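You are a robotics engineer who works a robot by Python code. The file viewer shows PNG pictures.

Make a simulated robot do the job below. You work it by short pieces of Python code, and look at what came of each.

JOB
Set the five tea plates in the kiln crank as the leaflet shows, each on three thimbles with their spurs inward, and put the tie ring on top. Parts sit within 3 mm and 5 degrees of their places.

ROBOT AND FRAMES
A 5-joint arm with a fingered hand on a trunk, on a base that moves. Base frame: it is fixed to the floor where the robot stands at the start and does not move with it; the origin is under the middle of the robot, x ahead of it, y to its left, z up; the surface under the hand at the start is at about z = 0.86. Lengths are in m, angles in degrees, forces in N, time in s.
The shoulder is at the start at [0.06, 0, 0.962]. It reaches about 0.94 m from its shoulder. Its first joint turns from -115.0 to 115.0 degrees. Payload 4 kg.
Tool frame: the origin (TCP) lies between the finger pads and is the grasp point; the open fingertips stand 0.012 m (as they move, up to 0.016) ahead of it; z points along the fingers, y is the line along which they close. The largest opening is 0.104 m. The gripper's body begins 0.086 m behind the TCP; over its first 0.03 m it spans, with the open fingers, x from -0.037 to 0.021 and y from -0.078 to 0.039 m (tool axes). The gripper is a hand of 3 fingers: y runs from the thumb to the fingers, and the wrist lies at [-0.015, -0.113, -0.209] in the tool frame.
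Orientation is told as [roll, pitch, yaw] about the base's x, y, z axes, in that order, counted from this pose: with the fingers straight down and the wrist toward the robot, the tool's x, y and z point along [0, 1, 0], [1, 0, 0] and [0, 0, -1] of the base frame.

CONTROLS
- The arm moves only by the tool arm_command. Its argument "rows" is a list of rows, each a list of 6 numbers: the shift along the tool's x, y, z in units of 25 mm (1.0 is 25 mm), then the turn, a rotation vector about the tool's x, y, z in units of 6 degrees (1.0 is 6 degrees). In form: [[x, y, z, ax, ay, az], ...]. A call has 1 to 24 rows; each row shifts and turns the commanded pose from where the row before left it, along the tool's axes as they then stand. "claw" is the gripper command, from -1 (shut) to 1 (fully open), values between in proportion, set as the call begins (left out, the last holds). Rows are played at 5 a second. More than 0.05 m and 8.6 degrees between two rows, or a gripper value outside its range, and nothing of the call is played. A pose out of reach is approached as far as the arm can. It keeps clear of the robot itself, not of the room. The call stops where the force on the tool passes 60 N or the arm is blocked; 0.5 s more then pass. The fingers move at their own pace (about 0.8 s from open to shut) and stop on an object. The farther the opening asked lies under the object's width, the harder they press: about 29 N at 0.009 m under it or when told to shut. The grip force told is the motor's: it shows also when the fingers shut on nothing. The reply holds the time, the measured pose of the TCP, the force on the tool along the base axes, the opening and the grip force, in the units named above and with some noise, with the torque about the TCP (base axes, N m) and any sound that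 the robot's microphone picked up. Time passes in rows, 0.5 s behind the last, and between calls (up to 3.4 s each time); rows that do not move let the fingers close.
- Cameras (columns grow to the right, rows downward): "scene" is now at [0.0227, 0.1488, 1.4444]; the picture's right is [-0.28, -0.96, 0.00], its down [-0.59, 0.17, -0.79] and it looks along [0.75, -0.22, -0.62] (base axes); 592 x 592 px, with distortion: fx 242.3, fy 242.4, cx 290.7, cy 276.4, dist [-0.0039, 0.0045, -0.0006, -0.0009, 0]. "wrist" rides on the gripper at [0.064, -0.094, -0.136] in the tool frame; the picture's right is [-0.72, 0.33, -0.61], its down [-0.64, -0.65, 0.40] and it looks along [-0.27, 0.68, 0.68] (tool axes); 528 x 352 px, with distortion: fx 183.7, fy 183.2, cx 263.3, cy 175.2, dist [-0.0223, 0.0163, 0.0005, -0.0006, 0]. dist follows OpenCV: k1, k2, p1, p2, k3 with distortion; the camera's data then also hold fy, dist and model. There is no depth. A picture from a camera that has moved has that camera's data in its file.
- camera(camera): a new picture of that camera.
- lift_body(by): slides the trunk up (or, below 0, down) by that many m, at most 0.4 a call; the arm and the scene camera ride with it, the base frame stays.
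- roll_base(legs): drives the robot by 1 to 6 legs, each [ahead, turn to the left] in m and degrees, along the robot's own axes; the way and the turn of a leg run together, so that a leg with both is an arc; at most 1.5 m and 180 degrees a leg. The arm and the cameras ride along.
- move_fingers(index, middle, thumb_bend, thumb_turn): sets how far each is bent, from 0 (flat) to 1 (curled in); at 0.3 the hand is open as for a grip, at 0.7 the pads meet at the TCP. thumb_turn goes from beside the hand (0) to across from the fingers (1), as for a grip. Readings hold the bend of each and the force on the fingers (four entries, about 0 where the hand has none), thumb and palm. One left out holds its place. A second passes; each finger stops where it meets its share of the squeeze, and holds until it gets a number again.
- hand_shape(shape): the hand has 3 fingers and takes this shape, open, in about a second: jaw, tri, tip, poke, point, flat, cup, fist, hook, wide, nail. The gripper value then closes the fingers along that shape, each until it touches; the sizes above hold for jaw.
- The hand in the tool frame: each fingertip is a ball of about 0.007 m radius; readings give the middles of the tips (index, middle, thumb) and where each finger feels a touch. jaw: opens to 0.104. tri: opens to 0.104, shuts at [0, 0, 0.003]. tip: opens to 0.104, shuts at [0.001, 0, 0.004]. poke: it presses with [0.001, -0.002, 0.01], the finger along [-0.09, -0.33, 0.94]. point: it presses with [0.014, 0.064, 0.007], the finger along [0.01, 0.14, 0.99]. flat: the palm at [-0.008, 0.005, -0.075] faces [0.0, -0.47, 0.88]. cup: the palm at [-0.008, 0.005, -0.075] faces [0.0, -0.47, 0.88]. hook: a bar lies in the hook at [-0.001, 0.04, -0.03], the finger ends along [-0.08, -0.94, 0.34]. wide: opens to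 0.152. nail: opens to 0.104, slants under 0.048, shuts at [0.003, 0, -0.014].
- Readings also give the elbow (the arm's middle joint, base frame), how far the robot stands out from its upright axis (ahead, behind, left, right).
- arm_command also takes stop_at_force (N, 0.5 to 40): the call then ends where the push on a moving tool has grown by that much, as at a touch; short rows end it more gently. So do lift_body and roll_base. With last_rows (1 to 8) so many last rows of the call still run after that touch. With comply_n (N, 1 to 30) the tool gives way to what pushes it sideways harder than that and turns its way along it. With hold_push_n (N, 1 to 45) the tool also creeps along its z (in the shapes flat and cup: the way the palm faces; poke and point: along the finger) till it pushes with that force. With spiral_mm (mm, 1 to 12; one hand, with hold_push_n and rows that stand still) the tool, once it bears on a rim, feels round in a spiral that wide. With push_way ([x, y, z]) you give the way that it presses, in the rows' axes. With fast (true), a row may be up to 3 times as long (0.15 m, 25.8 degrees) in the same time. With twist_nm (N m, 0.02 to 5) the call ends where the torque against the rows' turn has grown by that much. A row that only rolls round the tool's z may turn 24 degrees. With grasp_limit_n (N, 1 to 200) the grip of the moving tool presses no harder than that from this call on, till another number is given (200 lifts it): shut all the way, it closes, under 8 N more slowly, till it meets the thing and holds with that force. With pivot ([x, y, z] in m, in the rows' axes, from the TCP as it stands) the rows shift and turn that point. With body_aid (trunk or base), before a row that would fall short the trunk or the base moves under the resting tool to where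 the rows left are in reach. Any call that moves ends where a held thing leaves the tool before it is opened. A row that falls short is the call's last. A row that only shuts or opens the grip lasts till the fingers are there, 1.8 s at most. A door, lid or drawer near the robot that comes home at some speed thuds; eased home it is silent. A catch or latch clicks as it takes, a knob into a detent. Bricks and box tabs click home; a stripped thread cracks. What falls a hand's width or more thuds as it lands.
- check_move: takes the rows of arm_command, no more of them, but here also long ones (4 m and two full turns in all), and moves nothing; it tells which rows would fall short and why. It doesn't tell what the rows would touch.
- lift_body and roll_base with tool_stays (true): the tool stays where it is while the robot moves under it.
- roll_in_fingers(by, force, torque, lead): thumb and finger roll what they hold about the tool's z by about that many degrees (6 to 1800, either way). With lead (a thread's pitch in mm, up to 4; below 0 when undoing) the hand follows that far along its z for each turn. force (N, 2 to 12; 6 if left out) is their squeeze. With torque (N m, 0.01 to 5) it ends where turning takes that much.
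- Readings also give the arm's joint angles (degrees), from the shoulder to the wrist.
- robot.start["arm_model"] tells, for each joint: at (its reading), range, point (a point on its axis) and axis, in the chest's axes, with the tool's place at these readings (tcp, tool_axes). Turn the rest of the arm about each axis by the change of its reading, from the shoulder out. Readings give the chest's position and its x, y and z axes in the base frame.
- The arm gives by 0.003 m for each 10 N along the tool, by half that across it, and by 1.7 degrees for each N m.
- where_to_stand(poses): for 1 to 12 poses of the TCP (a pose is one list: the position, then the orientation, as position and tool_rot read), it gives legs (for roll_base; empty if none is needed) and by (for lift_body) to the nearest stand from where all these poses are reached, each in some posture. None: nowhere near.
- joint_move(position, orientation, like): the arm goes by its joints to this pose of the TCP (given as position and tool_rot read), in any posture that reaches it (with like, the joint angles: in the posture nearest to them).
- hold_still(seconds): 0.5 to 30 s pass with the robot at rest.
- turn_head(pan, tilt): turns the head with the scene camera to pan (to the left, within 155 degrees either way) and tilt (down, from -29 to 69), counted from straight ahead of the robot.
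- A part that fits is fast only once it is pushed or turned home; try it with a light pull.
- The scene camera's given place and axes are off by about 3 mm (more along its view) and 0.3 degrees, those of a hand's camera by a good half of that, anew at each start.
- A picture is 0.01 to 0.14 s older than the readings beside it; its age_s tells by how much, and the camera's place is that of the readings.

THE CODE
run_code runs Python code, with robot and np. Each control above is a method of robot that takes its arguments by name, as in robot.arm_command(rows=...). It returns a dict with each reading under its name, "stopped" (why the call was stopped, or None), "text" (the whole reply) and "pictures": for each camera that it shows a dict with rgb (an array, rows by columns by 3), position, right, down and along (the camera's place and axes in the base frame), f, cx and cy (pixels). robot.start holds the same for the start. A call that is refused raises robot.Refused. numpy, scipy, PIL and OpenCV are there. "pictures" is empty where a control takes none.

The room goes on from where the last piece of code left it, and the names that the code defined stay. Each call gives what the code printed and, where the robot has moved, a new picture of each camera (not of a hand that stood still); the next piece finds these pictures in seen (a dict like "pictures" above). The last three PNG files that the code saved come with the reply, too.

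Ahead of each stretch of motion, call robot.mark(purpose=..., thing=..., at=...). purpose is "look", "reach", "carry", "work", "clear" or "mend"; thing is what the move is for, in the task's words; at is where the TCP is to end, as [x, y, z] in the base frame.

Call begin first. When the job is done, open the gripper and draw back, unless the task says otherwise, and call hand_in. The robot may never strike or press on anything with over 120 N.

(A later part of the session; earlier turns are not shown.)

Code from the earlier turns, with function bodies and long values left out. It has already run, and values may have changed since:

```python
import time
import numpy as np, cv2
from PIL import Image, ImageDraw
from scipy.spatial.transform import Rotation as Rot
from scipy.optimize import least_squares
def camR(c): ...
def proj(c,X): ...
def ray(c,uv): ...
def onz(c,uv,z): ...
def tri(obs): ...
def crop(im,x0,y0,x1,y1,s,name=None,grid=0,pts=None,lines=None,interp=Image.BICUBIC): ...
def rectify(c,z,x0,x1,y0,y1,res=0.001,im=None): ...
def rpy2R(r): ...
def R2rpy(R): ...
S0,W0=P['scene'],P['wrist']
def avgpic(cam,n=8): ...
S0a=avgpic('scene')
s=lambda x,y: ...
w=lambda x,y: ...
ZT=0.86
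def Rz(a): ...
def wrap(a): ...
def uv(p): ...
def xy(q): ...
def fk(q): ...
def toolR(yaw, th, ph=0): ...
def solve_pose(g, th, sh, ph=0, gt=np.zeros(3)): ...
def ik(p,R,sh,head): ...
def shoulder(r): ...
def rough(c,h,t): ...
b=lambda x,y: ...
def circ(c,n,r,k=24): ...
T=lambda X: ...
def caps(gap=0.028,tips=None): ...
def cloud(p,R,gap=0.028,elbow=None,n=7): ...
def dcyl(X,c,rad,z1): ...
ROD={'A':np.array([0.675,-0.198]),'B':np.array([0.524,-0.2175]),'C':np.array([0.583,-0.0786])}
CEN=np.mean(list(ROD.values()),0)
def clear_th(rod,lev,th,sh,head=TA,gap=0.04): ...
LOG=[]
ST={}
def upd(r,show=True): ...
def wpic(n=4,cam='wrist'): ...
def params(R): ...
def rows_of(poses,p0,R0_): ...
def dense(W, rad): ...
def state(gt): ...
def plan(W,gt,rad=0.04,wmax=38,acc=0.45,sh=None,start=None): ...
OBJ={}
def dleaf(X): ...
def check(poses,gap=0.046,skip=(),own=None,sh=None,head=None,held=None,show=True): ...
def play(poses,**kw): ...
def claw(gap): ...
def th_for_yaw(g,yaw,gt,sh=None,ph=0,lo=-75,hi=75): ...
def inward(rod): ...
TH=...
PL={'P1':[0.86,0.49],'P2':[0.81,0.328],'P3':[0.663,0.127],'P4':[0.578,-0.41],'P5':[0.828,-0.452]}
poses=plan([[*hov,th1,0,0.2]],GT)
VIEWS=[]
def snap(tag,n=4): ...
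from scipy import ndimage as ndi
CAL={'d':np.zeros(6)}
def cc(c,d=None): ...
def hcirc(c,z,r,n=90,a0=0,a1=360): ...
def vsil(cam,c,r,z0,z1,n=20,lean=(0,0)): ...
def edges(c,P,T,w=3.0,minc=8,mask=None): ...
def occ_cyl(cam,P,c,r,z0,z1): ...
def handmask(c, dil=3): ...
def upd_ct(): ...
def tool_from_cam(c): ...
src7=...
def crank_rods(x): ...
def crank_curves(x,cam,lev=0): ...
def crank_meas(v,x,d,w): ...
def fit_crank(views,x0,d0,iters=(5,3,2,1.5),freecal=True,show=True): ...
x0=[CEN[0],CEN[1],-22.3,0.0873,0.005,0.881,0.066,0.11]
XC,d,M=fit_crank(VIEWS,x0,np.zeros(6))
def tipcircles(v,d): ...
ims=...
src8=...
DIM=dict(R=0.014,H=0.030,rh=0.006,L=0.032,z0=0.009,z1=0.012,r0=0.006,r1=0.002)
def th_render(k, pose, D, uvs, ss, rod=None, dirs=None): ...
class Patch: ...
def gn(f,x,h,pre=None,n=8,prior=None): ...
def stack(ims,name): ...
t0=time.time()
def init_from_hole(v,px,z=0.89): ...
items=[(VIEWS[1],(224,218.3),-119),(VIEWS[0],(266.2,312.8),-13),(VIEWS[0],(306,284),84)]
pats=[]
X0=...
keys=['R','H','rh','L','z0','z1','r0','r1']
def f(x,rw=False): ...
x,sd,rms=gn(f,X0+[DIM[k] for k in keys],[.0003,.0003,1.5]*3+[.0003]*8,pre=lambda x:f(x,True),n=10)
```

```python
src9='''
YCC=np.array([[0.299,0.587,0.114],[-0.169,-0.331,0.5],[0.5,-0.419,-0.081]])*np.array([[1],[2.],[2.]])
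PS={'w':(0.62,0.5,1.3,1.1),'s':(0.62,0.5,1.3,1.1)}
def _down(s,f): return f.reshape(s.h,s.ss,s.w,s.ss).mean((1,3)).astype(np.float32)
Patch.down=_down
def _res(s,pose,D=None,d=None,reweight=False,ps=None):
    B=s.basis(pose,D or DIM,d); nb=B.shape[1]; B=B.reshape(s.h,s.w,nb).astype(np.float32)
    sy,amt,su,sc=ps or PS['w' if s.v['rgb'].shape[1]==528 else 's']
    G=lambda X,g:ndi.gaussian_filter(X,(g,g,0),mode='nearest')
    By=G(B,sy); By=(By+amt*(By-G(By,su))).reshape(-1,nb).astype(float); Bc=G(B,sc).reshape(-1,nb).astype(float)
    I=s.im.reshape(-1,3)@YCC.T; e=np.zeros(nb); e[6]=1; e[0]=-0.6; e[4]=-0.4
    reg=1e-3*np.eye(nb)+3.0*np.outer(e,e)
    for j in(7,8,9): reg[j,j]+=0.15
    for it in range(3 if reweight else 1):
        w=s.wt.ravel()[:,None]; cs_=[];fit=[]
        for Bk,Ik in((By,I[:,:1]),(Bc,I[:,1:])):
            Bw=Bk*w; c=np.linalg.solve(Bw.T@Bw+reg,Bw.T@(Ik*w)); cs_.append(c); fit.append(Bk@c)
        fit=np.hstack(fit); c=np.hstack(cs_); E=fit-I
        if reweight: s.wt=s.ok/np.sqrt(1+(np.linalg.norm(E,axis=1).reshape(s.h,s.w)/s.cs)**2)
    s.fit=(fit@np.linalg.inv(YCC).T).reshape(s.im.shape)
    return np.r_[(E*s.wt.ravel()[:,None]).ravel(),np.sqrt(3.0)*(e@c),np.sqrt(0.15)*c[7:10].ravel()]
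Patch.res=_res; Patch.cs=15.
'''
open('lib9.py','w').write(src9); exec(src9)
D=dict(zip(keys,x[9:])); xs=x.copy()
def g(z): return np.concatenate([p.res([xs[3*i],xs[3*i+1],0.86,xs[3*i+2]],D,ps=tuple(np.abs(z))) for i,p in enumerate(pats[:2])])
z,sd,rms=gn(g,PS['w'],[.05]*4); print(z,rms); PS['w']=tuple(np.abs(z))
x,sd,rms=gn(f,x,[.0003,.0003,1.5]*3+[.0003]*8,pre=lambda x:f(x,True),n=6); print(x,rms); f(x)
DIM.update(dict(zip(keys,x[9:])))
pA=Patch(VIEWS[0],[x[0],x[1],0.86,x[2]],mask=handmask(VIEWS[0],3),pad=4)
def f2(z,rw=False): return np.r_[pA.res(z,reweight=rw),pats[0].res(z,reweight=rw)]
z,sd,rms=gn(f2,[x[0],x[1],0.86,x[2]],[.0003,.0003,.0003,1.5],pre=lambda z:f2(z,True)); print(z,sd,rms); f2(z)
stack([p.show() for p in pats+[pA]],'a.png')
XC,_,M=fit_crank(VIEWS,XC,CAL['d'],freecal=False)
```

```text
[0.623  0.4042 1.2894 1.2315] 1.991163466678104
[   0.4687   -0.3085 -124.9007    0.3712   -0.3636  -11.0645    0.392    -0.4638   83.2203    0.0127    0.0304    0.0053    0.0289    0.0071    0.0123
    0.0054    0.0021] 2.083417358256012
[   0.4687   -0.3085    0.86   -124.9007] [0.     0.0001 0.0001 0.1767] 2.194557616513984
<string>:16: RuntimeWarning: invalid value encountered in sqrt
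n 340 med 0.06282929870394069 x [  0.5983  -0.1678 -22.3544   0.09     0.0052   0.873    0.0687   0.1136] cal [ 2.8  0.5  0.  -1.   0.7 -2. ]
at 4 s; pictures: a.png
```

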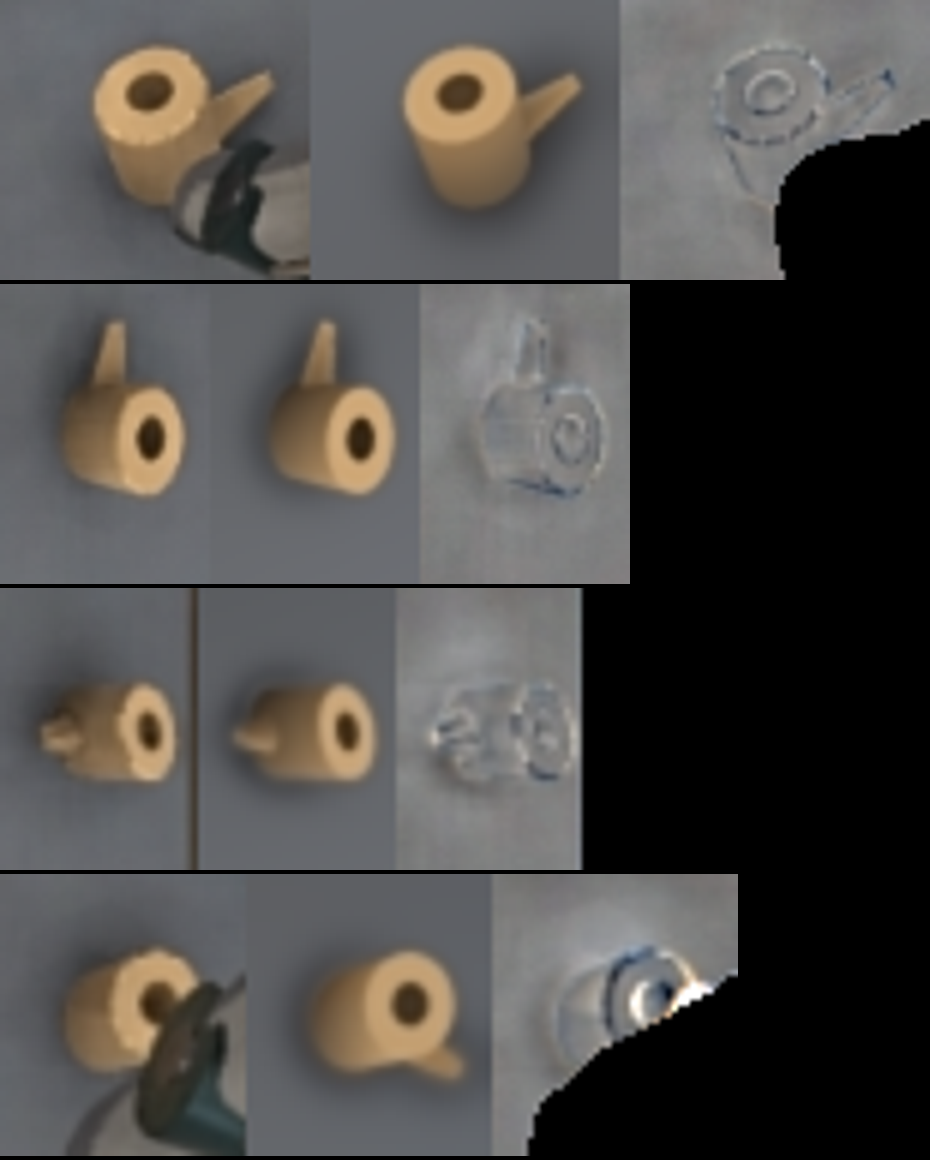

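```python
src10='''
POSE=[]
def sync(tag=None,cmd=None):
    c=wpic(4 if tag else 1); c['tag']=tag; c['p']=np.array(ST['r']['position']); c['R']=rpy2R(ST['r']['tool_rot']); c['tips']=np.array(ST['r']['fingertips']); c['log']=LOG[-1]; c['lev']=ST.get('lev',0); c['cmd']=cmd
    POSE.append({k:v for k,v in c.items() if k!='rgb'})
    if tag: VIEWS.append(c)
    ST['p'],ST['R']=tool_from_cam(c); ST['c']=c; return c
def play(poses,tag=None,**kw):
    rows=rows_of(poses,ST['p'],ST['R']); nch=int(np.ceil(len(rows)/24)); m=int(np.ceil(len(rows)/nch))
    for i in range(0,len(rows),m):
        r=upd(robot.arm_command(rows=rows[i:i+m],**kw))
        if r['stopped']: print(r['text']); break
        if 'sound' in r['text'] or 'hear' in r['text']: print(r['text'])
    sync(tag,poses[-1]); p,R=poses[-1]
    print('  err mm cam',((ST['p']-p)*1000).round(1),'read',((np.array(r['position'])-p)*1000).round(1),'deg',Rot.from_matrix(ST['R']@R.T).as_rotvec(degrees=True).round(2))
    return r
def grip(cl,tag=None,n=1,**kw):
    r=upd(robot.arm_command(rows=[[0]*6]*n,claw=cl,**kw)); sync(tag); print('  tips',r['fingertips'],'ff',r['finger forces']); return r
def mark(purpose,thing,at): robot.mark(purpose=purpose,thing=thing,at=[round(float(x),4) for x in at])
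def pinch_pt():
    t=np.array(ST['r']['fingertips']); return (t[0]+t[2])/2
'''
open('lib10.py','w').write(src10); exec(src10)
sync()
GT=np.array([0,-0.0005,0.003]); GH=0.0215
TH['T1']=[0.4687,-0.3085,-124.9]
g1=np.r_[TH['T1'][:2],ZT+GH]
yaw2=solve_pose(np.r_[ROD['C'],0.9],28,ST['sh'],0,GT)[2]
th1=th_for_yaw(g1,yaw2-(inward('C')-TH['T1'][2]),GT); print(yaw2,th1)
poses=plan([[*g1,th1,0,0.08]],GT); check(poses,0.046,skip=['T1'])
mark('reach','thimble',poses[-1][0])
r=play(poses,'atT1')
c=ST['c']; u0,v0=proj(c,g1)[0].astype(int)
crop(c['rgb']*1.2,u0-50,v0-50,u0+50,v0+50,8,'a.png',grid=10,lines=tipcircles(c,CAL['d'])+[proj(cc(c),hcirc(g1,0.8904,0.0127)[0])])
```

```text
-44.43939810288471 49.027919283951555
5 rows; joint margins [ 68.  17.   8.  88. 110.] | clear: table 4(ftip@4) T2 11(palm@4) P4 45(ftip@4) crank 51(ttip@4) T3 65(finger@2)
t 5.1 stop None p [0.4657, -0.3098, 0.8822] [48.6, 0.0, -86.5] F [0.6, 1.1, -0.1] [0.01, -0.01, 0.04] gap 0.0461 0.0
  err mm cam [-1.1 -0.7 -2.4] read [-0.8 -0.7 -1.3] deg [0.01 0.44 0.11]
at 5 s; pictures: scene, wrist, a.png
```

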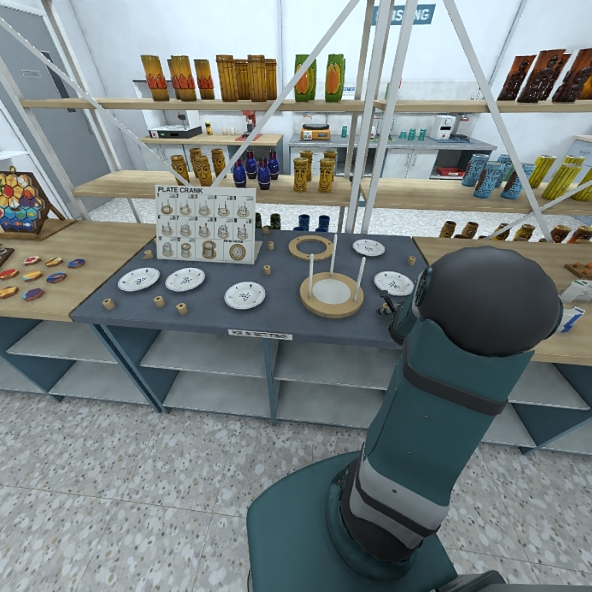

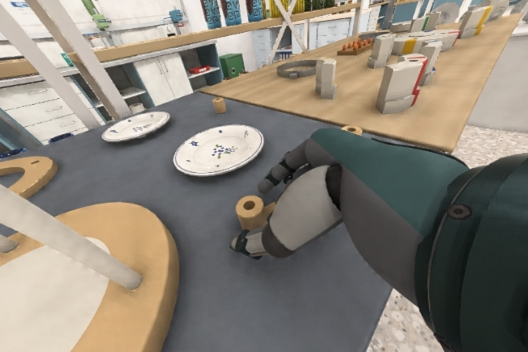

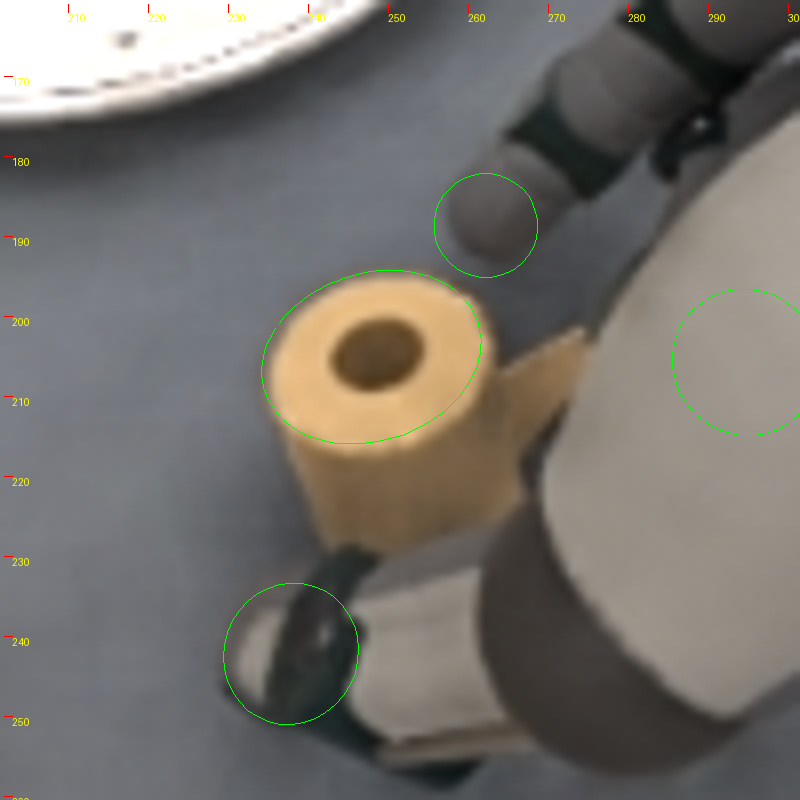

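```python
print(seen['scene']['position'],seen['scene']['along'],S0['position'])
for v in VIEWS:
    p,R=tool_from_cam(v); l=v.get('log') or (LOG[0] if v['tag']=='start' else LOG[1]); v['log']=l
    pf,Rf,_=fk(l['joint angles']); print(v['tag'],'\n cam ',p,R2rpy(R),'\n read',v['p'],R2rpy(v['R']),'\n fk  ',pf+l['chest position'],R2rpy(Rf),l['chest position'],l['joint angles'])
    if v.get('cmd'): print(' cmd ',v['cmd'][0],R2rpy(v['cmd'][1]))
# free-pose bundle
def fit_circle(v,c0,z,r0,ws=(8,4,2),freer=True,far=None,d=None,minc=8):
    k=cc(v,d); x=np.array([c0[0],c0[1],r0]); hm=handmask(v) if v['rgb'].shape[1]==528 else None
    for w in ws:
        P,T=hcirc(x,z,x[2],120); e,n,ok=edges(k,P,T,w,minc,hm)
        for q in ROD.values(): ok&=~occ_cyl(k,P,q,0.010,0.87,1.065)
        s=least_squares(lambda y:((proj(k,hcirc(y,z,y[2] if freer else r0,120)[0])-e)*n).sum(1)[ok],x,loss='cauchy',f_scale=0.3,x_scale=0.001); x=s.x
    return x,np.median(np.abs(s.fun)),ok.sum()
for v in VIEWS:
    print(v['tag'],fit_circle(v,PL['P4'],0.878,0.07),fit_circle(v,PL['P5'],0.878,0.07))
    xx,_,_=fit_crank([v],XC,CAL['d'],freecal=False,show=False); s=(v['position'][2]-0.88)/(v['position'][2]-xx[5]); print('   ',v['position'][:2]+(xx[:2]-v['position'][:2])*s,xx[2],xx[[3,4,6,7]]*s)
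```

```text
[0.0226 0.1487 1.4444] [ 0.7545 -0.2206 -0.6181] [0.0227 0.1488 1.4444]
start 
 cam  [ 0.4876 -0.2646  1.0194] [  0.4262   0.021  -34.1119] 
 read [ 0.4892 -0.2649  1.0197] [  0.4  -0.1 -34.1] 
 fk   [ 0.4883 -0.2647  1.0185] [  0.424    0.1058 -34.0599] [-0.0005, 0.0005, 0.9617] [33.5, 0.7, 0.0, 107.1, 0.0, 35.3, 0.7]
hovT1 
 cam  [ 0.4296 -0.3086  0.9274] [ 41.7736   0.1014 -85.971 ] 
 read [ 0.4278 -0.3084  0.9283] [ 41.8   0.2 -85.9] 
 fk   [ 0.4282 -0.3077  0.9287] [ 41.912    0.0542 -85.9789] [-0.0005, 0.0006, 0.9617] [44.4, -2.9, 0.0, 138.7, 0.0, -9.3, 56.2]
atT1 
 cam  [ 0.4653 -0.3098  0.881 ] [ 48.5875   0.0369 -86.5115] 
 read [ 0.4657 -0.3098  0.8822] [ 48.6   0.  -86.5] 
 fk   [ 0.4653 -0.3087  0.8816] [ 48.6253  -0.0812 -86.4414] [-0.0005, 0.0005, 0.9617] [41.6, 9.4, 0.0, 138.9, 0.0, -26.5, 62.0]
 cmd  [ 0.4665 -0.3091  0.8835] [ 49.0279   0.     -86.62  ]
start (array([ 0.576 , -0.4105,  0.0707]), np.float64(0.05817503572942479), np.int64(55)) (array([ 0.8244, -0.452 ,  0.0702]), np.float64(0.0681270283186688), np.int64(120))
    [ 0.5945 -0.1692] -22.347675038056426 [0.0881 0.0051 0.0672 0.1112]
hovT1 (array([ 0.574 , -0.4117,  0.0698]), np.float64(0.13413483872759369), np.int64(120)) (array([ 0.82  , -0.4536,  0.0698]), np.float64(0.1271493471082364), np.int64(120))
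    [ 0.5908 -0.1703] -16.588538748858245 [0.0782 0.0055 0.0666 0.1106]
atT1 (array([ 0.5728, -0.4105,  0.0695]), np.float64(0.11419918982305166), np.int64(120)) (array([ 0.8179, -0.4518,  0.0696]), np.float64(0.188155099424204), np.int64(120))
    [ 0.5946 -0.1688] -22.28151618501761 [0.0875 0.0052 0.0671 0.1109]
at 5 s; pictures: none, as the robot has not moved
```

```python
r=grip(-1,'gripT1',grasp_limit_n=4); print(r['text'])
c=ST['c']
I=[np.array(crop(v['rgb']*1.2,205,165,305,265,7,grid=10,lines=tipcircles(v,CAL['d']))) for v in VIEWS[-2:]]
Image.fromarray(np.hstack(I)).save('a.png')
```

```text
t 6.8 stop None p [0.4657, -0.3098, 0.8823] [48.6, 0.0, -86.5] F [0.1, 0.6, -0.5] [-0.03, 0.0, 0.01] gap 0.0227 4.3
  tips [[0.001, 0.0196, 0.0039], [-0.0083, -0.0036, -0.0522], [0.0005, -0.018, 0.0031]] ff [3.7, 0.0, 0.0, 0.1, 3.6, 0.1]
t: 6.8
position: [0.4657, -0.3098, 0.8823]
tool_rot: [48.6, 0.0, -86.5]
wrist_force: [0.1, 0.6, -0.5]
mean force: [0.11, 0.06, -0.02]
ft_torque: [-0.03, 0.0, 0.01]
finger_gap: 0.0227
grip_force: 4.3
shape: tip
bend: [0.61, 0.96, 0.62, 1.0]
finger forces: [3.7, 0.0, 0.0, 0.1, 3.6, 0.1]
fingertips: [[0.001, 0.0196, 0.0039], [-0.0083, -0.0036, -0.0522], [0.0005, -0.018, 0.0031]]
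touch: [[0.0005, 0.013, 0.004], -, [0.0002, -0.0116, 0.0028]]
joint angles: [41.6, 9.4, 0.0, 138.9, 0.0, -26.5, 62.1]
elbow: [0.129, -0.0594, 1.2898]
joints allow a turn about the tool's z of: [0.0, 0.0]
trunk travel left (down, up): [-0.475, 0.515]
robot x, y, heading: [-0.0008, -0.0005, -0.0]
stands out: [0.481, 0.286, 0.326, 0.356]
chest position: [-0.0005, 0.0005, 0.9617]
chest axes: [[1.0, 0.0, 0.0], [0.0, 1.0, 0.0], [0.0, 0.0, 1.0]]
head pan, tilt: [-16.3, 38.2]
at 7 s; pictures: scene, wrist, a.png
```

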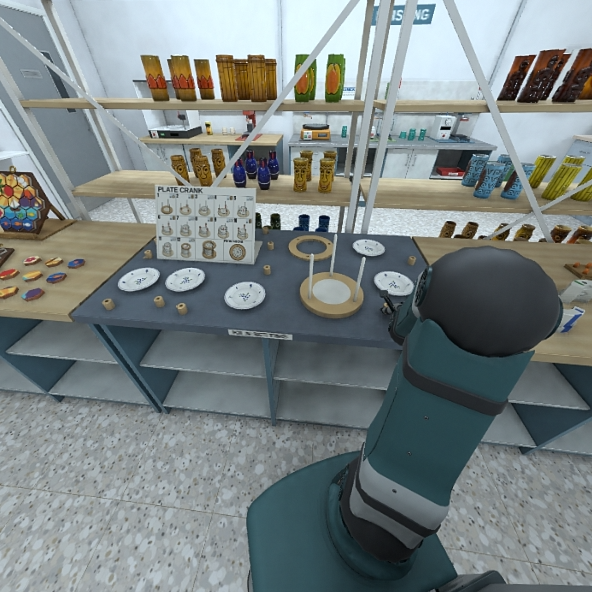

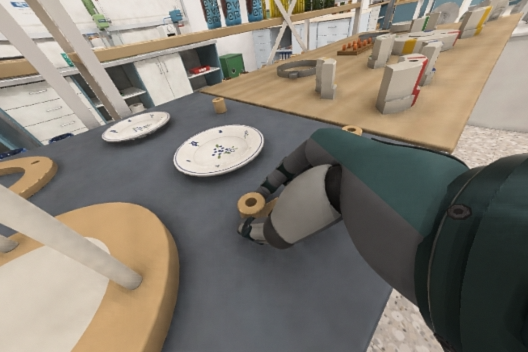

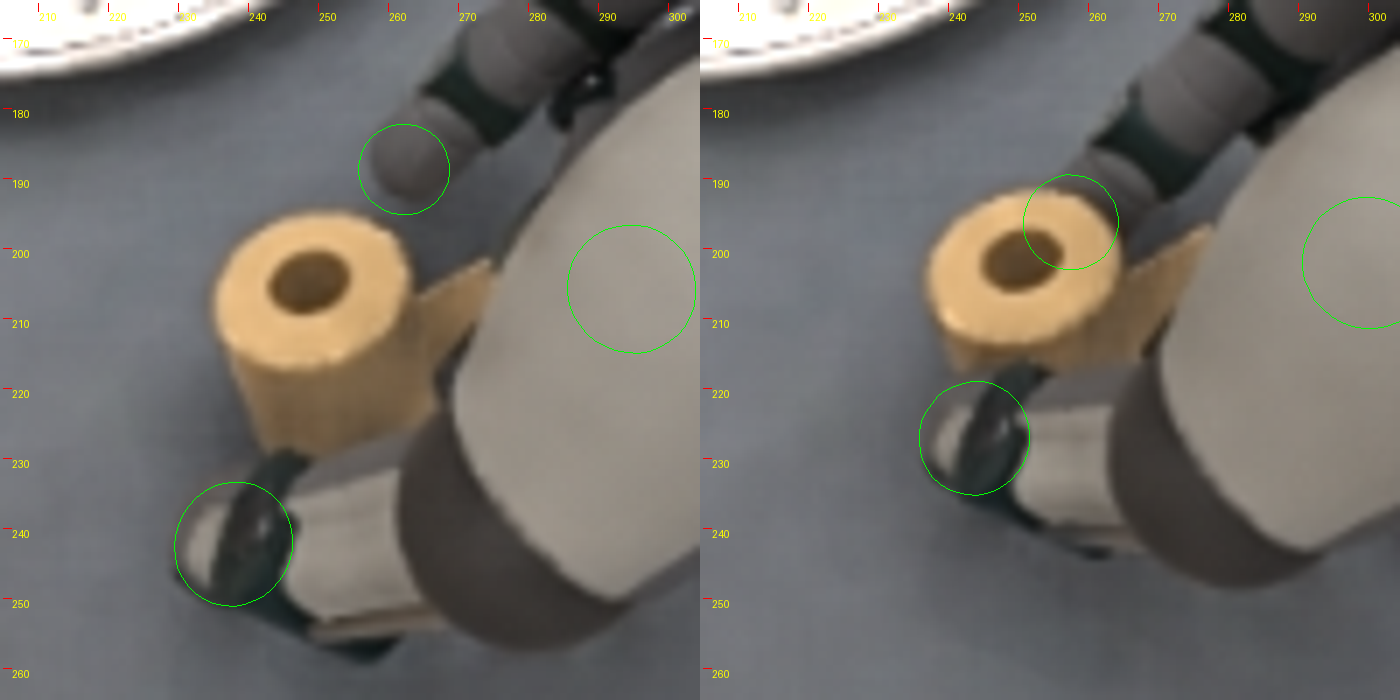

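```python
src11='''
def fuse(c):
    # mean of the three pose sources; the camera rides on it
    if 'raw' not in c: c['raw']={k:c[k] for k in('position','right','down','along')}
    raw=c['raw']; Rc=camR(raw)@CAL['Rct'].T; pc=raw['position']-Rc@CAL['pct']; l=c['log']
    pf,Rf,_=fk(l['joint angles']); A=np.array(l['chest axes']).T; u_,_,v_=np.linalg.svd(A); A=u_@v_
    pf=A@pf+np.array(l['chest position']); Rf=A@Rf
    c['src']=(pc,np.array(l['position']),pf)
    p=0.38*pc+0.38*np.array(l['position'])+0.24*pf; R=Rot.from_matrix(np.array([Rc,rpy2R(l['tool_rot']),Rf])).mean([0.4,0.35,0.25]).as_matrix()
    setpose(c,p,R); c['fused']=(p,R); return c
def setpose(c,p,R):
    c['position']=p+R@CAL['pct']; c['right'],c['down'],c['along']=(R@CAL['Rct']).T; return c
def moved(c,e):
    o=dict(c); p,R=c['fused']; return setpose(o,p+e[:3],Rot.from_rotvec(e[3:6]).as_matrix()@R)
def upd_ct():
    Rs=[v['R'].T@camR(v.get('raw',v)) for v in VIEWS]; CAL['Rct']=Rot.from_matrix(np.array(Rs)).mean().as_matrix(); CAL['pct']=np.array([0.064,-0.094,-0.136])
def sync(tag=None,cmd=None):
    c=wpic(4 if tag else 1); c['tag']=tag; c['p']=np.array(ST['r']['position']); c['R']=rpy2R(ST['r']['tool_rot']); c['tips']=np.array(ST['r']['fingertips']); c['log']=LOG[-1]; c['lev']=ST.get('lev',0); c['cmd']=cmd
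    c['objs']=dict(STILL); fuse(c); POSE.append({k:v for k,v in c.items() if k!='rgb'})
    if tag: VIEWS.append(c)
    ST['p'],ST['R']=c['fused']; ST['c']=c; return c
'''
open('lib11.py','w').write(src11); exec(src11)
STILL={}
upd_ct()
for v in VIEWS: fuse(v); print(v['tag'],[((s-v['fused'][0])*1000).round(1) for s in v['src']])
srcB='''
from scipy.sparse import lil_matrix
def lineseg(a,b,n):
    a=np.array(a); b=np.array(b); return a+np.linspace(0,1,n)[:,None]*(b-a),np.tile((b-a)/np.linalg.norm(b-a),(n,1))
def farside(P,c,k,m=0.1):
    d=P[:,:2]-k['position'][:2]; q=P[:,:2]-np.array(c[:2]); return (q*d).sum(1)>m*np.linalg.norm(q,axis=1)*np.linalg.norm(d,axis=1)
def curves(G,k,v):
    x=G['crank']; L,rods=crank_curves(x,k,v.get('lev',0)); out=[]
    out.append(('disc',*L[0],np.full(120,not v.get('nodisc',False)))); out.append(('base',*L[1],farside(L[1][0],x,k,0.15)&(not v.get('nobase',False))))
    for j in range(3): out.append(('rod%d'%j,*L[2+j],np.ones(len(L[2+j][0]),bool)))
    for n in v.get('use',[]):
        if n[0]=='P':
            P,T=hcirc(G[n],G['plate'][1],G['plate'][0],100); out.append((n,P,T,np.ones(100,bool)))
        elif n=='ring':
            P,T=hcirc(G[n],G[n][2],G[n][3],100); out.append((n,P,T,farside(P,G[n],k))); P,T=hcirc(G[n],G[n][2],G[n][4],100); out.append((n,P,T,~farside(P,G[n],k,-0.2)))
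        elif n=='front':
            t=G['table']; P,T=lineseg(np.r_[xy([t[1]+t[2]*-0.6,-0.3]),t[0]],np.r_[xy([t[1]+t[2]*0.6,0.9]),t[0]],200); out.append((n,P,T,np.ones(200,bool)))
        elif n=='back':
            t=G['table']; P,T=lineseg(np.r_[xy([t[3]+t[2]*-0.6,-0.3]),t[0]],np.r_[xy([t[3]+t[2]*0.0,0.3]),t[0]],100); out.append((n,P,T,np.ones(100,bool)))
        else:
            P,T=hcirc(G[n],G['thim'][0],G['thim'][1],30); out.append((n,P,T,farside(P,G[n],k,0.0))); P,T=hcirc(G[n],G['thim'][0],G['thim'][2],24); out.append((n,P,T,np.ones(24,bool)))
    return out
def camof(G,v,i):
    if v['rgb'].shape[1]==528: return cc(moved(v,G['e%d'%i]),G['d'])
    return cc(v,G['s'])
def measure(G,v,i,w):
    k=camof(G,v,i); hm=v.get('mask'); m=[]; rods=crank_rods(G['crank'])
    if hm is None and v['rgb'].shape[1]==528: hm=v['mask']=handmask(v,4)
    for n,P,T,vis in curves(G,k,v):
        sc=v['rgb'].shape[1]!=528; small=n[0] in 'TLMH' or (sc and n[:3]=='rod')
        e,nn,ok=edges(k,P,T,min(w,1.5) if small else w,8,hm); ok&=vis
        for j,q in enumerate(rods):
            if n!='rod%d'%j: ok&=~occ_cyl(k,P,q,0.009,0.87,1.066)
            if n[:3]!='rod' and v.get('lev',0): ok&=~occ_cyl(k,P,q,0.018,0.87,0.884+0.03*v['lev'])
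        if n[0] in 'PTLMHfb' and n!='base' or n=='ring': ok&=~occ_cyl(k,P,G['crank'],0.11,0.85,0.882)
        m.append((e,nn,ok))
    return m
def bundle(G,views,ws=(3,2,1.5),extra=None,fixed=()):
    for i,v in enumerate(views):
        if v['rgb'].shape[1]==528: G.setdefault('e%d'%i,np.zeros(6))
    K=[k for k in G if k not in fixed]; off=np.cumsum([0]+[len(G[k]) for k in K])
    unp=lambda z:{**G,**{k:z[off[j]:off[j+1]] for j,k in enumerate(K)}}
    z=np.concatenate([G[k] for k in K]).astype(float); h=np.full(len(z),1e-5)
    if 'crank' in K: h[off[K.index('crank')]+2]=1e-2
    def rv(g,i):
        k=camof(g,views[i],i); return np.concatenate([((proj(k,P)-e)*nn).sum(1)[ok] for (n,P,T,vis),(e,nn,ok) in zip(curves(g,k,views[i]),M[i])])/(0.35 if views[i]['rgb'].shape[1]==528 else 0.6)
    def rp(g):
        o=[g['d']/np.array([.0017]*3+[.003]*3),g['s']/np.array([.003,.003,.004]+[.005]*3)]
        o+=[g[k]/np.array([.0005]*3+[.0012]*3) for k in g if k[0]=='e']
        if extra: o.append(extra(g))
        return np.concatenate(o)
    for w in ws:
        M=[measure(unp(z),v,i,w) for i,v in enumerate(views)]
        for it in range(3):
            g=unp(z); R_=[rv(g,i) for i in range(len(views))]; P_=rp(g); ro=np.cumsum([0]+[len(r) for r in R_]); J=np.zeros((ro[-1]+len(P_),len(z)))
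            for j in range(len(z)):
                key=K[np.searchsorted(off,j,side='right')-1]; z2=z.copy(); z2[j]+=h[j]; g2=unp(z2)
                for i,v in enumerate(views):
                    if key[0]=='e' and key!='e%d'%i: continue
                    if key[0] in 'PTLMH' and key not in v.get('use',[]): continue
                    J[ro[i]:ro[i+1],j]=(rv(g2,i)-R_[i])
                J[ro[-1]:,j]=rp(g2)-P_
            r=np.concatenate(R_); wt=np.r_[1/np.sqrt(1+(r/0.7)**2),np.ones(len(P_))]; r=np.r_[r,P_]
            Jw=J*wt[:,None]; Hh=Jw.T@Jw+1e-7*np.eye(len(z)); z=z-np.linalg.solve(Hh,Jw.T@(r*wt))*h
    g=unp(z); sd=np.sqrt(np.diag(np.linalg.inv(Hh)))*h
    return g,{k:sd[off[j]:off[j+1]] for j,k in enumerate(K)},M,[(len(r),round(float(np.median(np.abs(r))),2)) for r in R_]
'''
open('libB.py','w').write(srcB); exec(srcB)
sm=np.zeros((592,592),np.uint8); cv2.fillPoly(sm,[np.array([(357,230),(390,228),(395,198),(592,198),(592,592),(240,592),(400,340),(404,300),(409,285),(408,266),(389,266),(389,290),(374,290),(374,250),(357,248)])],1)
S0a['mask']=sm>0; S0a['use']=['P4','P5','ring','front','back','T1']
VIEWS[0]['use']=['P4','P5','ring','front','back','T1']; VIEWS[1]['use']=['P4','P5','ring','front','back','T1']; VIEWS[2]['use']=['P4','P5','ring','front','back','T1']
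G=dict(d=np.array([0.002,0,0,0,0,0.]),s=np.zeros(6),crank=np.array([0.5945,-0.168,-22.35,0.0878,0.0051,0.88,0.067,0.111]),plate=np.array([0.0705,0.877]),P4=np.array([0.575,-0.4105]),P5=np.array([0.824,-0.452]),
       ring=np.array([0.912,-0.21,0.872,0.104,0.068]),table=np.array([0.86,0.435,0.0,1.095]),T1=np.array([0.469,-0.3065]),thim=np.array([0.8904,0.0127,0.0053]))
BV=VIEWS[:3]+[S0a]
G1,sd,M,st=bundle(G,BV,(4,2.5,1.5,1.5)); print(st)
for k in G1: print(k,G1[k] if k[0] not in 'eds' else G1[k]*1000,(sd[k]*1000).round(1))
stack([np.array(crop(BV[i]['rgb'],0,0,400,352,2,pts=np.vstack([e[ok] for e,n,ok in M[i]]))) for i in(0,2)],'a.png')
crop(S0a['rgb'],200,200,450,360,5,'b.png',pts=np.vstack([e[ok] for e,n,ok in M[3]]))
```

```text
start [array([-1. ,  0.3, -0.2]), array([ 1. , -0.3,  0.6]), array([ 0. , -0. , -0.6])]
hovT1 [array([ 1.2, -0. , -0.9]), array([-0.9, -0.3,  0.4]), array([-0.5,  0.4,  0.8])]
atT1 [array([ 0.1,  0. , -0.8]), array([ 0.1, -0.4,  0.7]), array([-0.3,  0.7,  0.1])]
gripT1 [array([ 0.1,  0.1, -0.8]), array([ 0.1, -0.5,  0.7]), array([-0.2,  0.6,  0. ])]
[(647, 0.19), (403, 0.28), (378, 0.36), (725, 0.18)]
d [ 1.467   2.5561 -0.3144 -1.505   0.9397 -2.7602] [0.6 0.6 1.6 0.8 1.2 1.3]
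s [ 0.7197 -0.9144 -0.2305 -1.3347  2.3934  0.7073] [1.5 1.3 2.7 1.2 1.6 1.3]
crank [  0.5916  -0.1672 -22.3343   0.0867   0.005    0.8822   0.0661   0.1093] [ 1.1  1.1 96.8  0.4  0.   1.5  0.3  0.5]
plate [0.0708 0.8748] [0.3 1.6]
P4 [ 0.5764 -0.4118] [1.1 1.8]
P5 [ 0.8258 -0.4538] [2. 2.]
ring [ 0.9116 -0.2107  0.8708  0.1037  0.0696] [2.4 1.4 1.6 0.5 0.4]
table [0.8583 0.4325 0.0032 1.0938] [1.7 1.2 1.8 3.5]
T1 [ 0.4679 -0.306 ] [0.8 1.4]
thim [0.8906 0.0122 0.0052] [1.6 0.1 0.1]
e0 [-0.0329 -0.1712  0.1262  0.2097  0.082   0.0749] [0.5 0.4 0.4 0.8 0.9 0.8]
e1 [ 0.1396  0.2968 -0.0577 -0.2625  0.0174  0.772 ] [0.3 0.3 0.3 0.8 0.7 0.7]
e2 [-0.1136 -0.1033 -0.091   0.1334  0.3985 -0.6758] [0.4 0.3 0.4 0.8 0.7 0.8]
at 7 s; pictures: a.png, b.png
```

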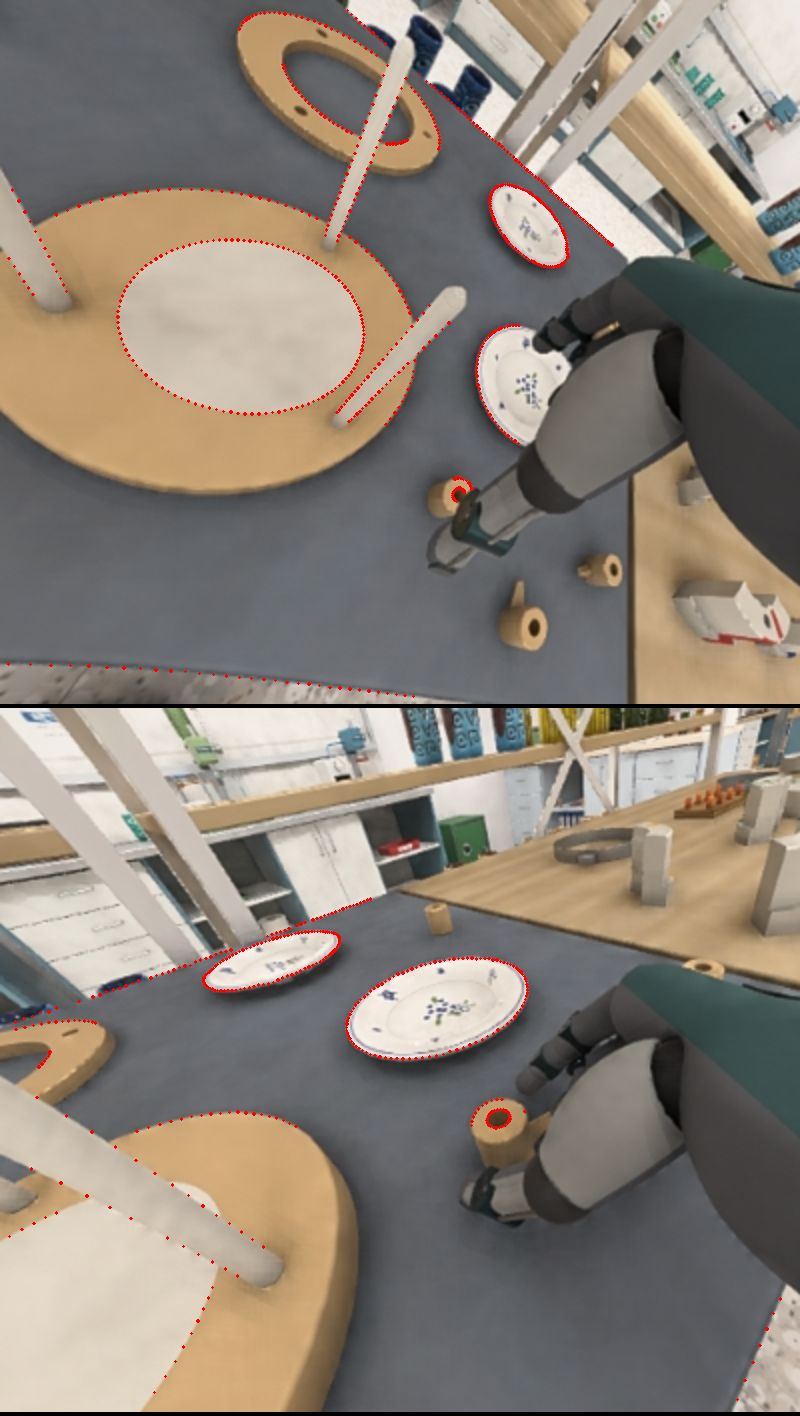

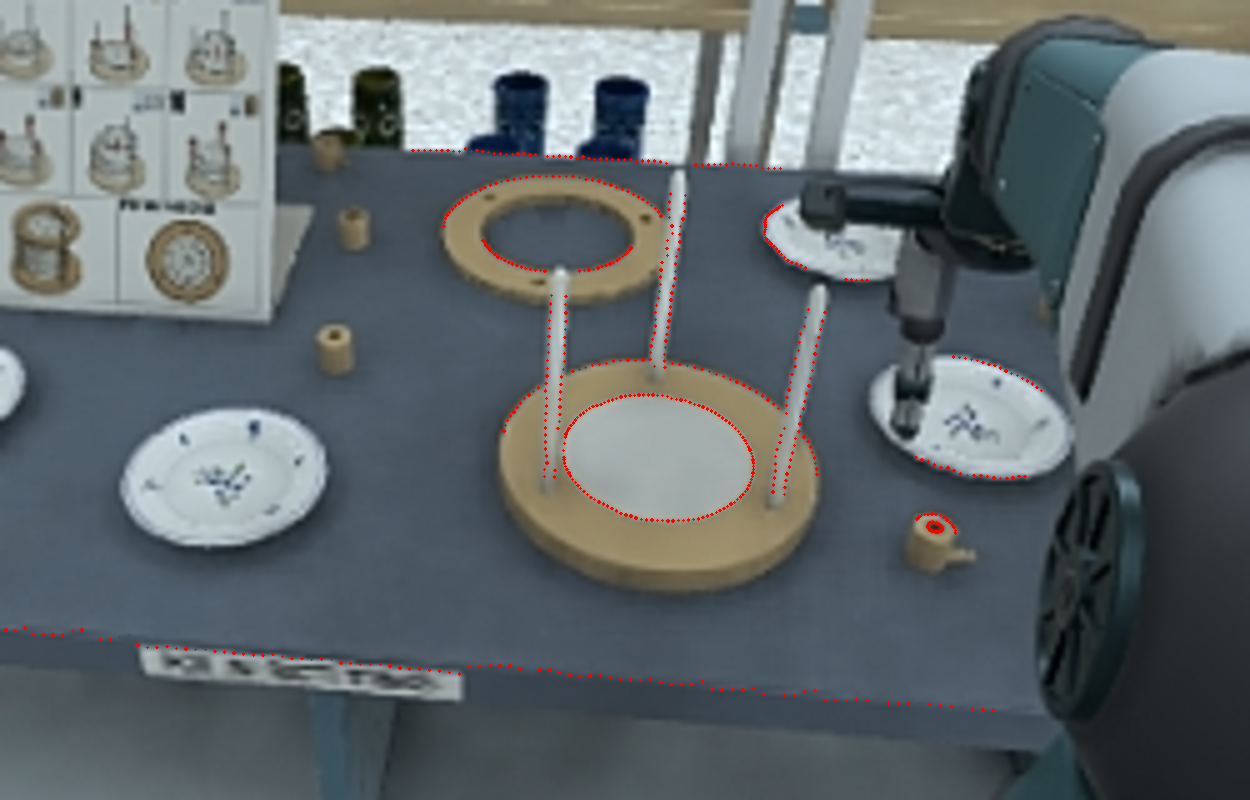

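```python
def adopt(G,views):
    CAL['d']=G['d'].copy(); CAL['s']=G['s'].copy()
    for i,v in enumerate(views):
        if 'e%d'%i in G: v.update({k:moved(v,G['e%d'%i])[k] for k in('position','right','down','along')})
    for k,q in zip('ABC',crank_rods(G['crank'])): ROD[k]=q
adopt(G1,BV); XC=G1['crank'].copy(); print(ROD)
def cc(c,d=None):
    if d is None: d=CAL['d'] if c['rgb'].shape[1]==528 else CAL['s']
    R=camR(c); o=dict(c); o['position']=c['position']+R@d[:3]; R=R@Rot.from_rotvec(d[3:6]).as_matrix()
    o['right'],o['down'],o['along']=R.T; return o
def hand_px(v,dil=1):
    # hand pixels: inside the rough outline and not thimble coloured
    im=v['rgb']; org=(im[...,0]-im[...,2])/(im.sum(2)/3+10)
    rough=handmask(v,3); org_=ndi.binary_erosion(org>0.30,iterations=1)
    return rough&~org_
pats=[Patch(VIEWS[1],[*G1['T1'],0.86,-125],mask=hand_px(VIEWS[1]),pad=4),Patch(VIEWS[2],[*G1['T1'],0.86,-125],mask=hand_px(VIEWS[2]),pad=4)]
q2=init_from_hole(VIEWS[0],(266.2,312.8)); q3=init_from_hole(VIEWS[0],(306,284))
pats+=[Patch(VIEWS[0],[*q2,0.86,-11],pad=4),Patch(VIEWS[0],[*q3,0.86,83],pad=4)]; pats[3].ok[:,313-pats[3].x0:]=False
def f(x,rw=False):
    D=dict(zip(keys,x[10:])); return np.concatenate([p.res([x[3*i],x[3*i+1],x[9],x[3*i+2]],D,reweight=rw) for i,p in zip((0,0,1,2),pats)])
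x,sd,rms=gn(f,[*G1['T1'],-125,*q2,-11,*q3,83,0.86]+[DIM[k] for k in keys],[.0003,.0003,1.5]*3+[.0003]*9,pre=lambda x:f(x,True),n=10)
print(x,rms); f(x); DIM.update(dict(zip(keys,x[10:]))); ZT1=x[9]; xT=x.copy()
v=VIEWS[3]; v.update({k:moved(v,G1['e2'])[k] for k in('position','right','down','along')})
q=init_from_hole(v,(250.5,201.7),ZT1+DIM['H']); pg=Patch(v,[*q,ZT1,-120],mask=hand_px(v),pad=4)
z,sd,rms=gn(lambda z:pg.res([z[0],z[1],ZT1,z[2]]),[*q,-120],[.0003,.0003,1.5],pre=lambda z:pg.res([z[0],z[1],ZT1,z[2]],reweight=True)); print('flat',z,sd,rms)
p,R=tool_from_cam(v); print('in tool',R.T@(np.r_[z[:2],(p+R@pinch_pt())[2]]-p),pinch_pt(),'h',(p+R@pinch_pt())[2]-ZT1,'yaw',params(R))
z2,sd,rms=gn(lambda z:pg.res(z),[z[0],z[1],ZT1,z[2],0,0],[.0003,.0003,.0003,1.5,1,1],pre=lambda z:pg.res(z,reweight=True)); print('free',z2,sd,rms)
stack([p.show() for p in pats[:2]+[pg]],'a.png')
```

```text
{'A': array([ 0.6718, -0.2001]), 'B': array([ 0.523 , -0.2202]), 'C': array([ 0.58  , -0.0813])}
[   0.4679   -0.3059 -125.2787    0.3705   -0.3628  -10.137     0.3912   -0.4626   82.6196    0.8602    0.0127    0.0301    0.0053    0.0289    0.0071
    0.0125    0.0055    0.002 ] 2.10264098527945
flat [   0.4681   -0.3099 -122.1854] [0.     0.     0.4563] 1.7233797496796777
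in tool [0.0004 0.0006 0.0031] [0.0008 0.0008 0.0035] h 0.019558094739650977 yaw (np.float64(-86.53941529154626), np.float64(48.59652446389578), np.float64(0.010447002291877713))
free [   0.4681   -0.3099    0.8602 -122.1854    0.        0.    ] [0.0001 0.0001 0.0001 0.4969 0.1426 0.1284] 1.7233844934731117
at 7 s; pictures: a.png
```

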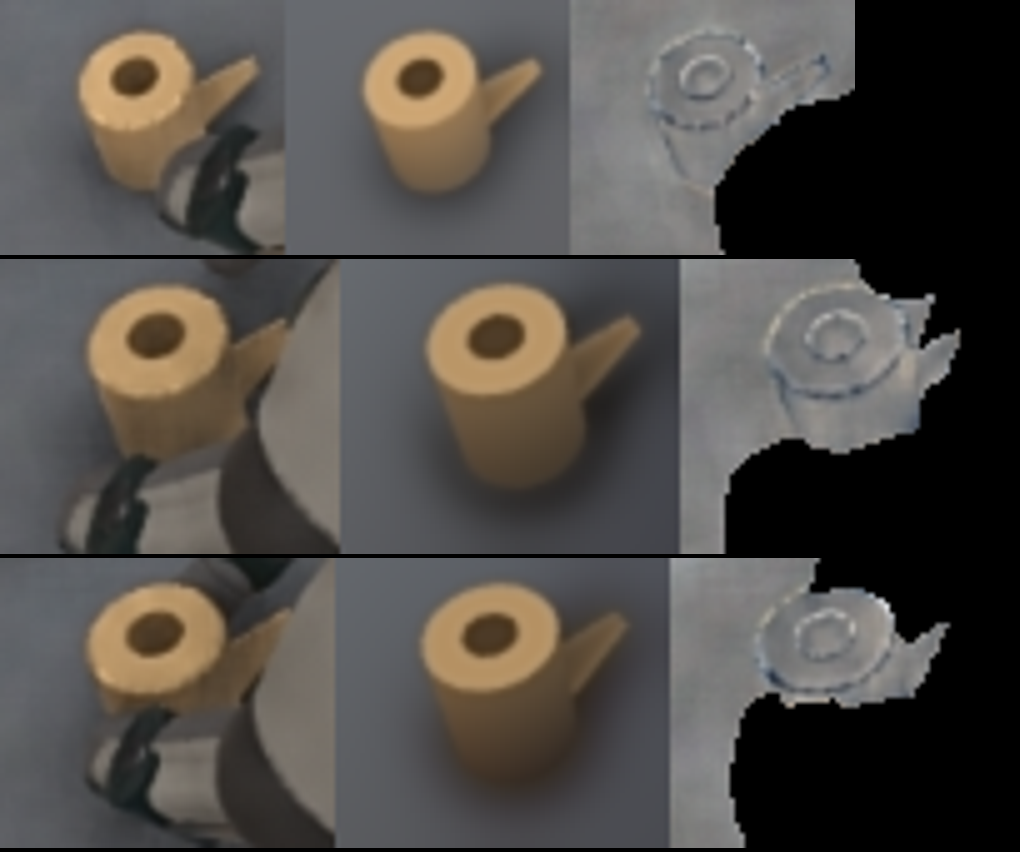

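```python
def gn(f,x,h,pre=None,n=8,prior=None):
    x=np.array(x,float); h=np.array(h,float); x00=x.copy()
    F=f if prior is None else (lambda z:np.r_[f(z),(z-x00)/np.array(prior)*15])
    for it in range(n):
        if pre: pre(x)
        r=F(x); J=np.array([(F(x+e*h)-F(x-e*h))/2 for e in np.eye(len(x))]).T; A=J.T@J; best=(r@r,0*x)
        for lam,a in((1e-6,2),(1e-6,1),(1e-6,.4),(0.05,1),(1,1)):
            st=-a*np.linalg.solve(A+lam*np.diag(np.diag(A))+1e-6*np.eye(len(x)),J.T@r); q=F(x+st*h)
            if q@q<best[0]: best=(q@q,st)
        x=x+best[1]*h
        if np.abs(best[1]).max()<0.04: break
    r=F(x); sd=np.sqrt(np.diag(np.linalg.inv(A+1e-6*np.eye(len(x))))*(r@r)/len(r)*12)*h
    return x,sd,np.sqrt(r@r/len(r))
TH['T2']=[0.3705,-0.3628,-10.1]; TH['T3']=[0.3912,-0.4626,82.6]; ZT=0.8602; ZB=0.882
for k in('T2','T3'): OBJ[k]=(np.array(TH[k][:2]),0.03,0.89)
del OBJ['T1']
ST['p'],ST['R']=tool_from_cam(VIEWS[3])
HELD=dict(gt=np.array([0.0005,0.0007,0.0032]),h=0.0196,rel=-35.7,th=48.6)
GT=HELD['gt']; s=state(GT); q=ROD['C']; th=HELD['th']
poses=plan([[s[0],s[1],0.93,th,0,0.12],[s[0]+0.004,s[1]+0.02,1.112,th,0,0.24],[q[0],q[1],1.108,th,0,0.24],[q[0],q[1],1.088,th,0,0.08]],GT,rad=[0.03,0.07,0.02,0])
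check(poses,0.026)
for p,R in poses:
    g=p+R@GT; print(g.round(3),[round(float(dcyl(np.array([g-[0,0,0.02]]),ROD[k],0.005,1.06)[0]),3) for k in 'ABC'])
print(robot.check_move(rows=rows_of(poses,ST['p'],ST['R']))['text'])
```

```text
13 rows; joint margins [ 70.   3.   8.  90. 110.] | clear: table 10(ftip@0) rodC 17(ftip@12) T2 18(palm@0) rodB 37(ftip@7) P4 53(ftip@0)
[ 0.468 -0.31   0.888] [0.226, 0.1, 0.25]
[ 0.468 -0.31   0.911] [0.226, 0.1, 0.249]
[ 0.469 -0.308  0.943] [0.225, 0.099, 0.248]
[ 0.47  -0.304  0.989] [0.222, 0.094, 0.243]
[ 0.471 -0.298  1.035] [0.219, 0.089, 0.238]
[ 0.475 -0.287  1.08 ] [0.21, 0.077, 0.226]
[ 0.491 -0.254  1.107] [0.186, 0.05, 0.192]
[ 0.512 -0.213  1.111] [0.158, 0.032, 0.146]
[ 0.534 -0.171  1.11 ] [0.139, 0.054, 0.101]
[ 0.555 -0.13   1.109] [0.135, 0.096, 0.057]
[ 0.573 -0.095  1.108] [0.142, 0.133, 0.03]
[ 0.58  -0.081  1.096] [0.146, 0.146, 0.016]
[ 0.58  -0.081  1.088] [0.145, 0.145, 0.008]
every row is in reach
fingertips at the last pose, as now bent (base frame): [[0.589, -0.096, 1.09], [0.537, -0.103, 1.12], [0.569, -0.065, 1.09]]
at 7 s; pictures: scene, wrist
```

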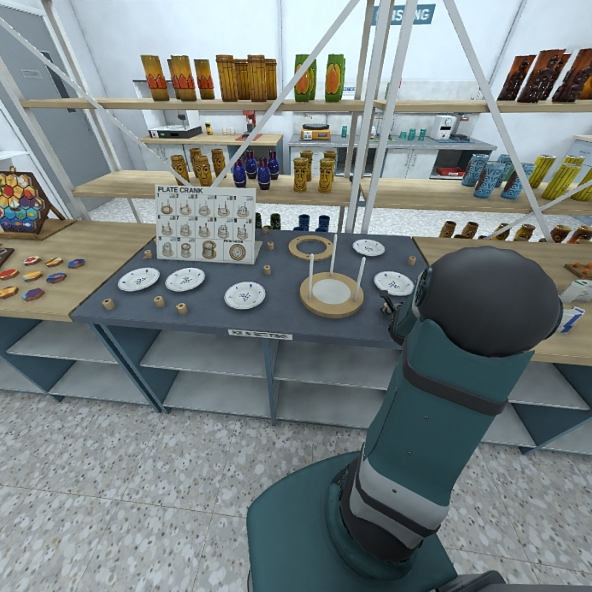

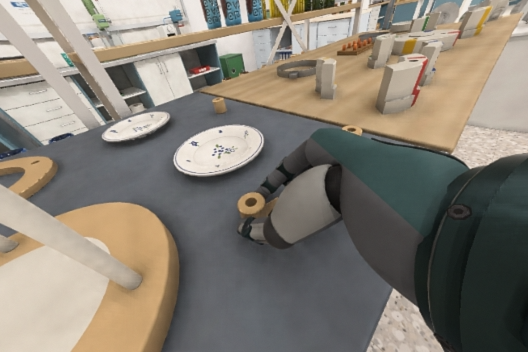

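```python
mark('carry','thimble',solve_pose(np.r_[ROD['C'],ZB+0.0196],30,ST['sh'],0,GT)[0])
r=play(poses,'overC0'); print(r['text'])
c=ST['c']; crop(c['rgb'],0,0,528,352,3,'a.png',grid=20)
cs=wpic(6,'scene'); u0,v0=proj(cc(cs),np.r_[ROD['C'],1.07])[0].astype(int); crop(cs['rgb']*1.2,u0-50,v0-70,u0+90,v0+50,8,'b.png',grid=10)
```

```text
t 9.8 stop None p [0.5755, -0.0815, 1.0918] [48.6, -0.1, -58.0] F [1.6, -0.2, -0.8] [0.02, -0.02, -0.01] gap 0.0216 3.9
  err mm cam [-1.8  0.6  1.4] read [-1.9  0.6  2.1] deg [-0.07 -0.06  0.09]
t: 9.8
position: [0.5755, -0.0815, 1.0918]
tool_rot: [48.6, -0.1, -58.0]
wrist_force: [1.6, -0.2, -0.8]
ft_torque: [0.02, -0.02, -0.01]
finger_gap: 0.0216
grip_force: 3.9
shape: tip
bend: [0.61, 0.98, 0.62, 1.0]
finger forces: [3.7, 0.0, 0.1, 0.0, 3.6, 0.0]
fingertips: [[-0.0007, 0.0178, 0.0036], [-0.0095, -0.0031, -0.0554], [0.0005, -0.018, 0.0031]]
touch: [[-0.0003, 0.0141, 0.0042], -, [-0.0003, -0.0115, 0.0029]]
joint angles: [13.2, -10.2, 0.0, 120.0, 0.0, 12.0, 62.0]
elbow: [0.0375, 0.0071, 1.3031]
joints allow a turn about the tool's z of: [0.0, 0.0]
trunk travel left (down, up): [-0.475, 0.515]
robot x, y, heading: [-0.0008, -0.0005, -0.0]
stands out: [0.6, 0.286, 0.326, 0.326]
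chest position: [-0.0005, 0.0006, 0.9617]
chest axes: [[1.0, 0.0, 0.0], [0.0, 1.0, -0.0001], [0.0, 0.0001, 1.0]]
head pan, tilt: [-16.3, 38.2]
at 10 s; pictures: scene, wrist, a.png, b.png
```

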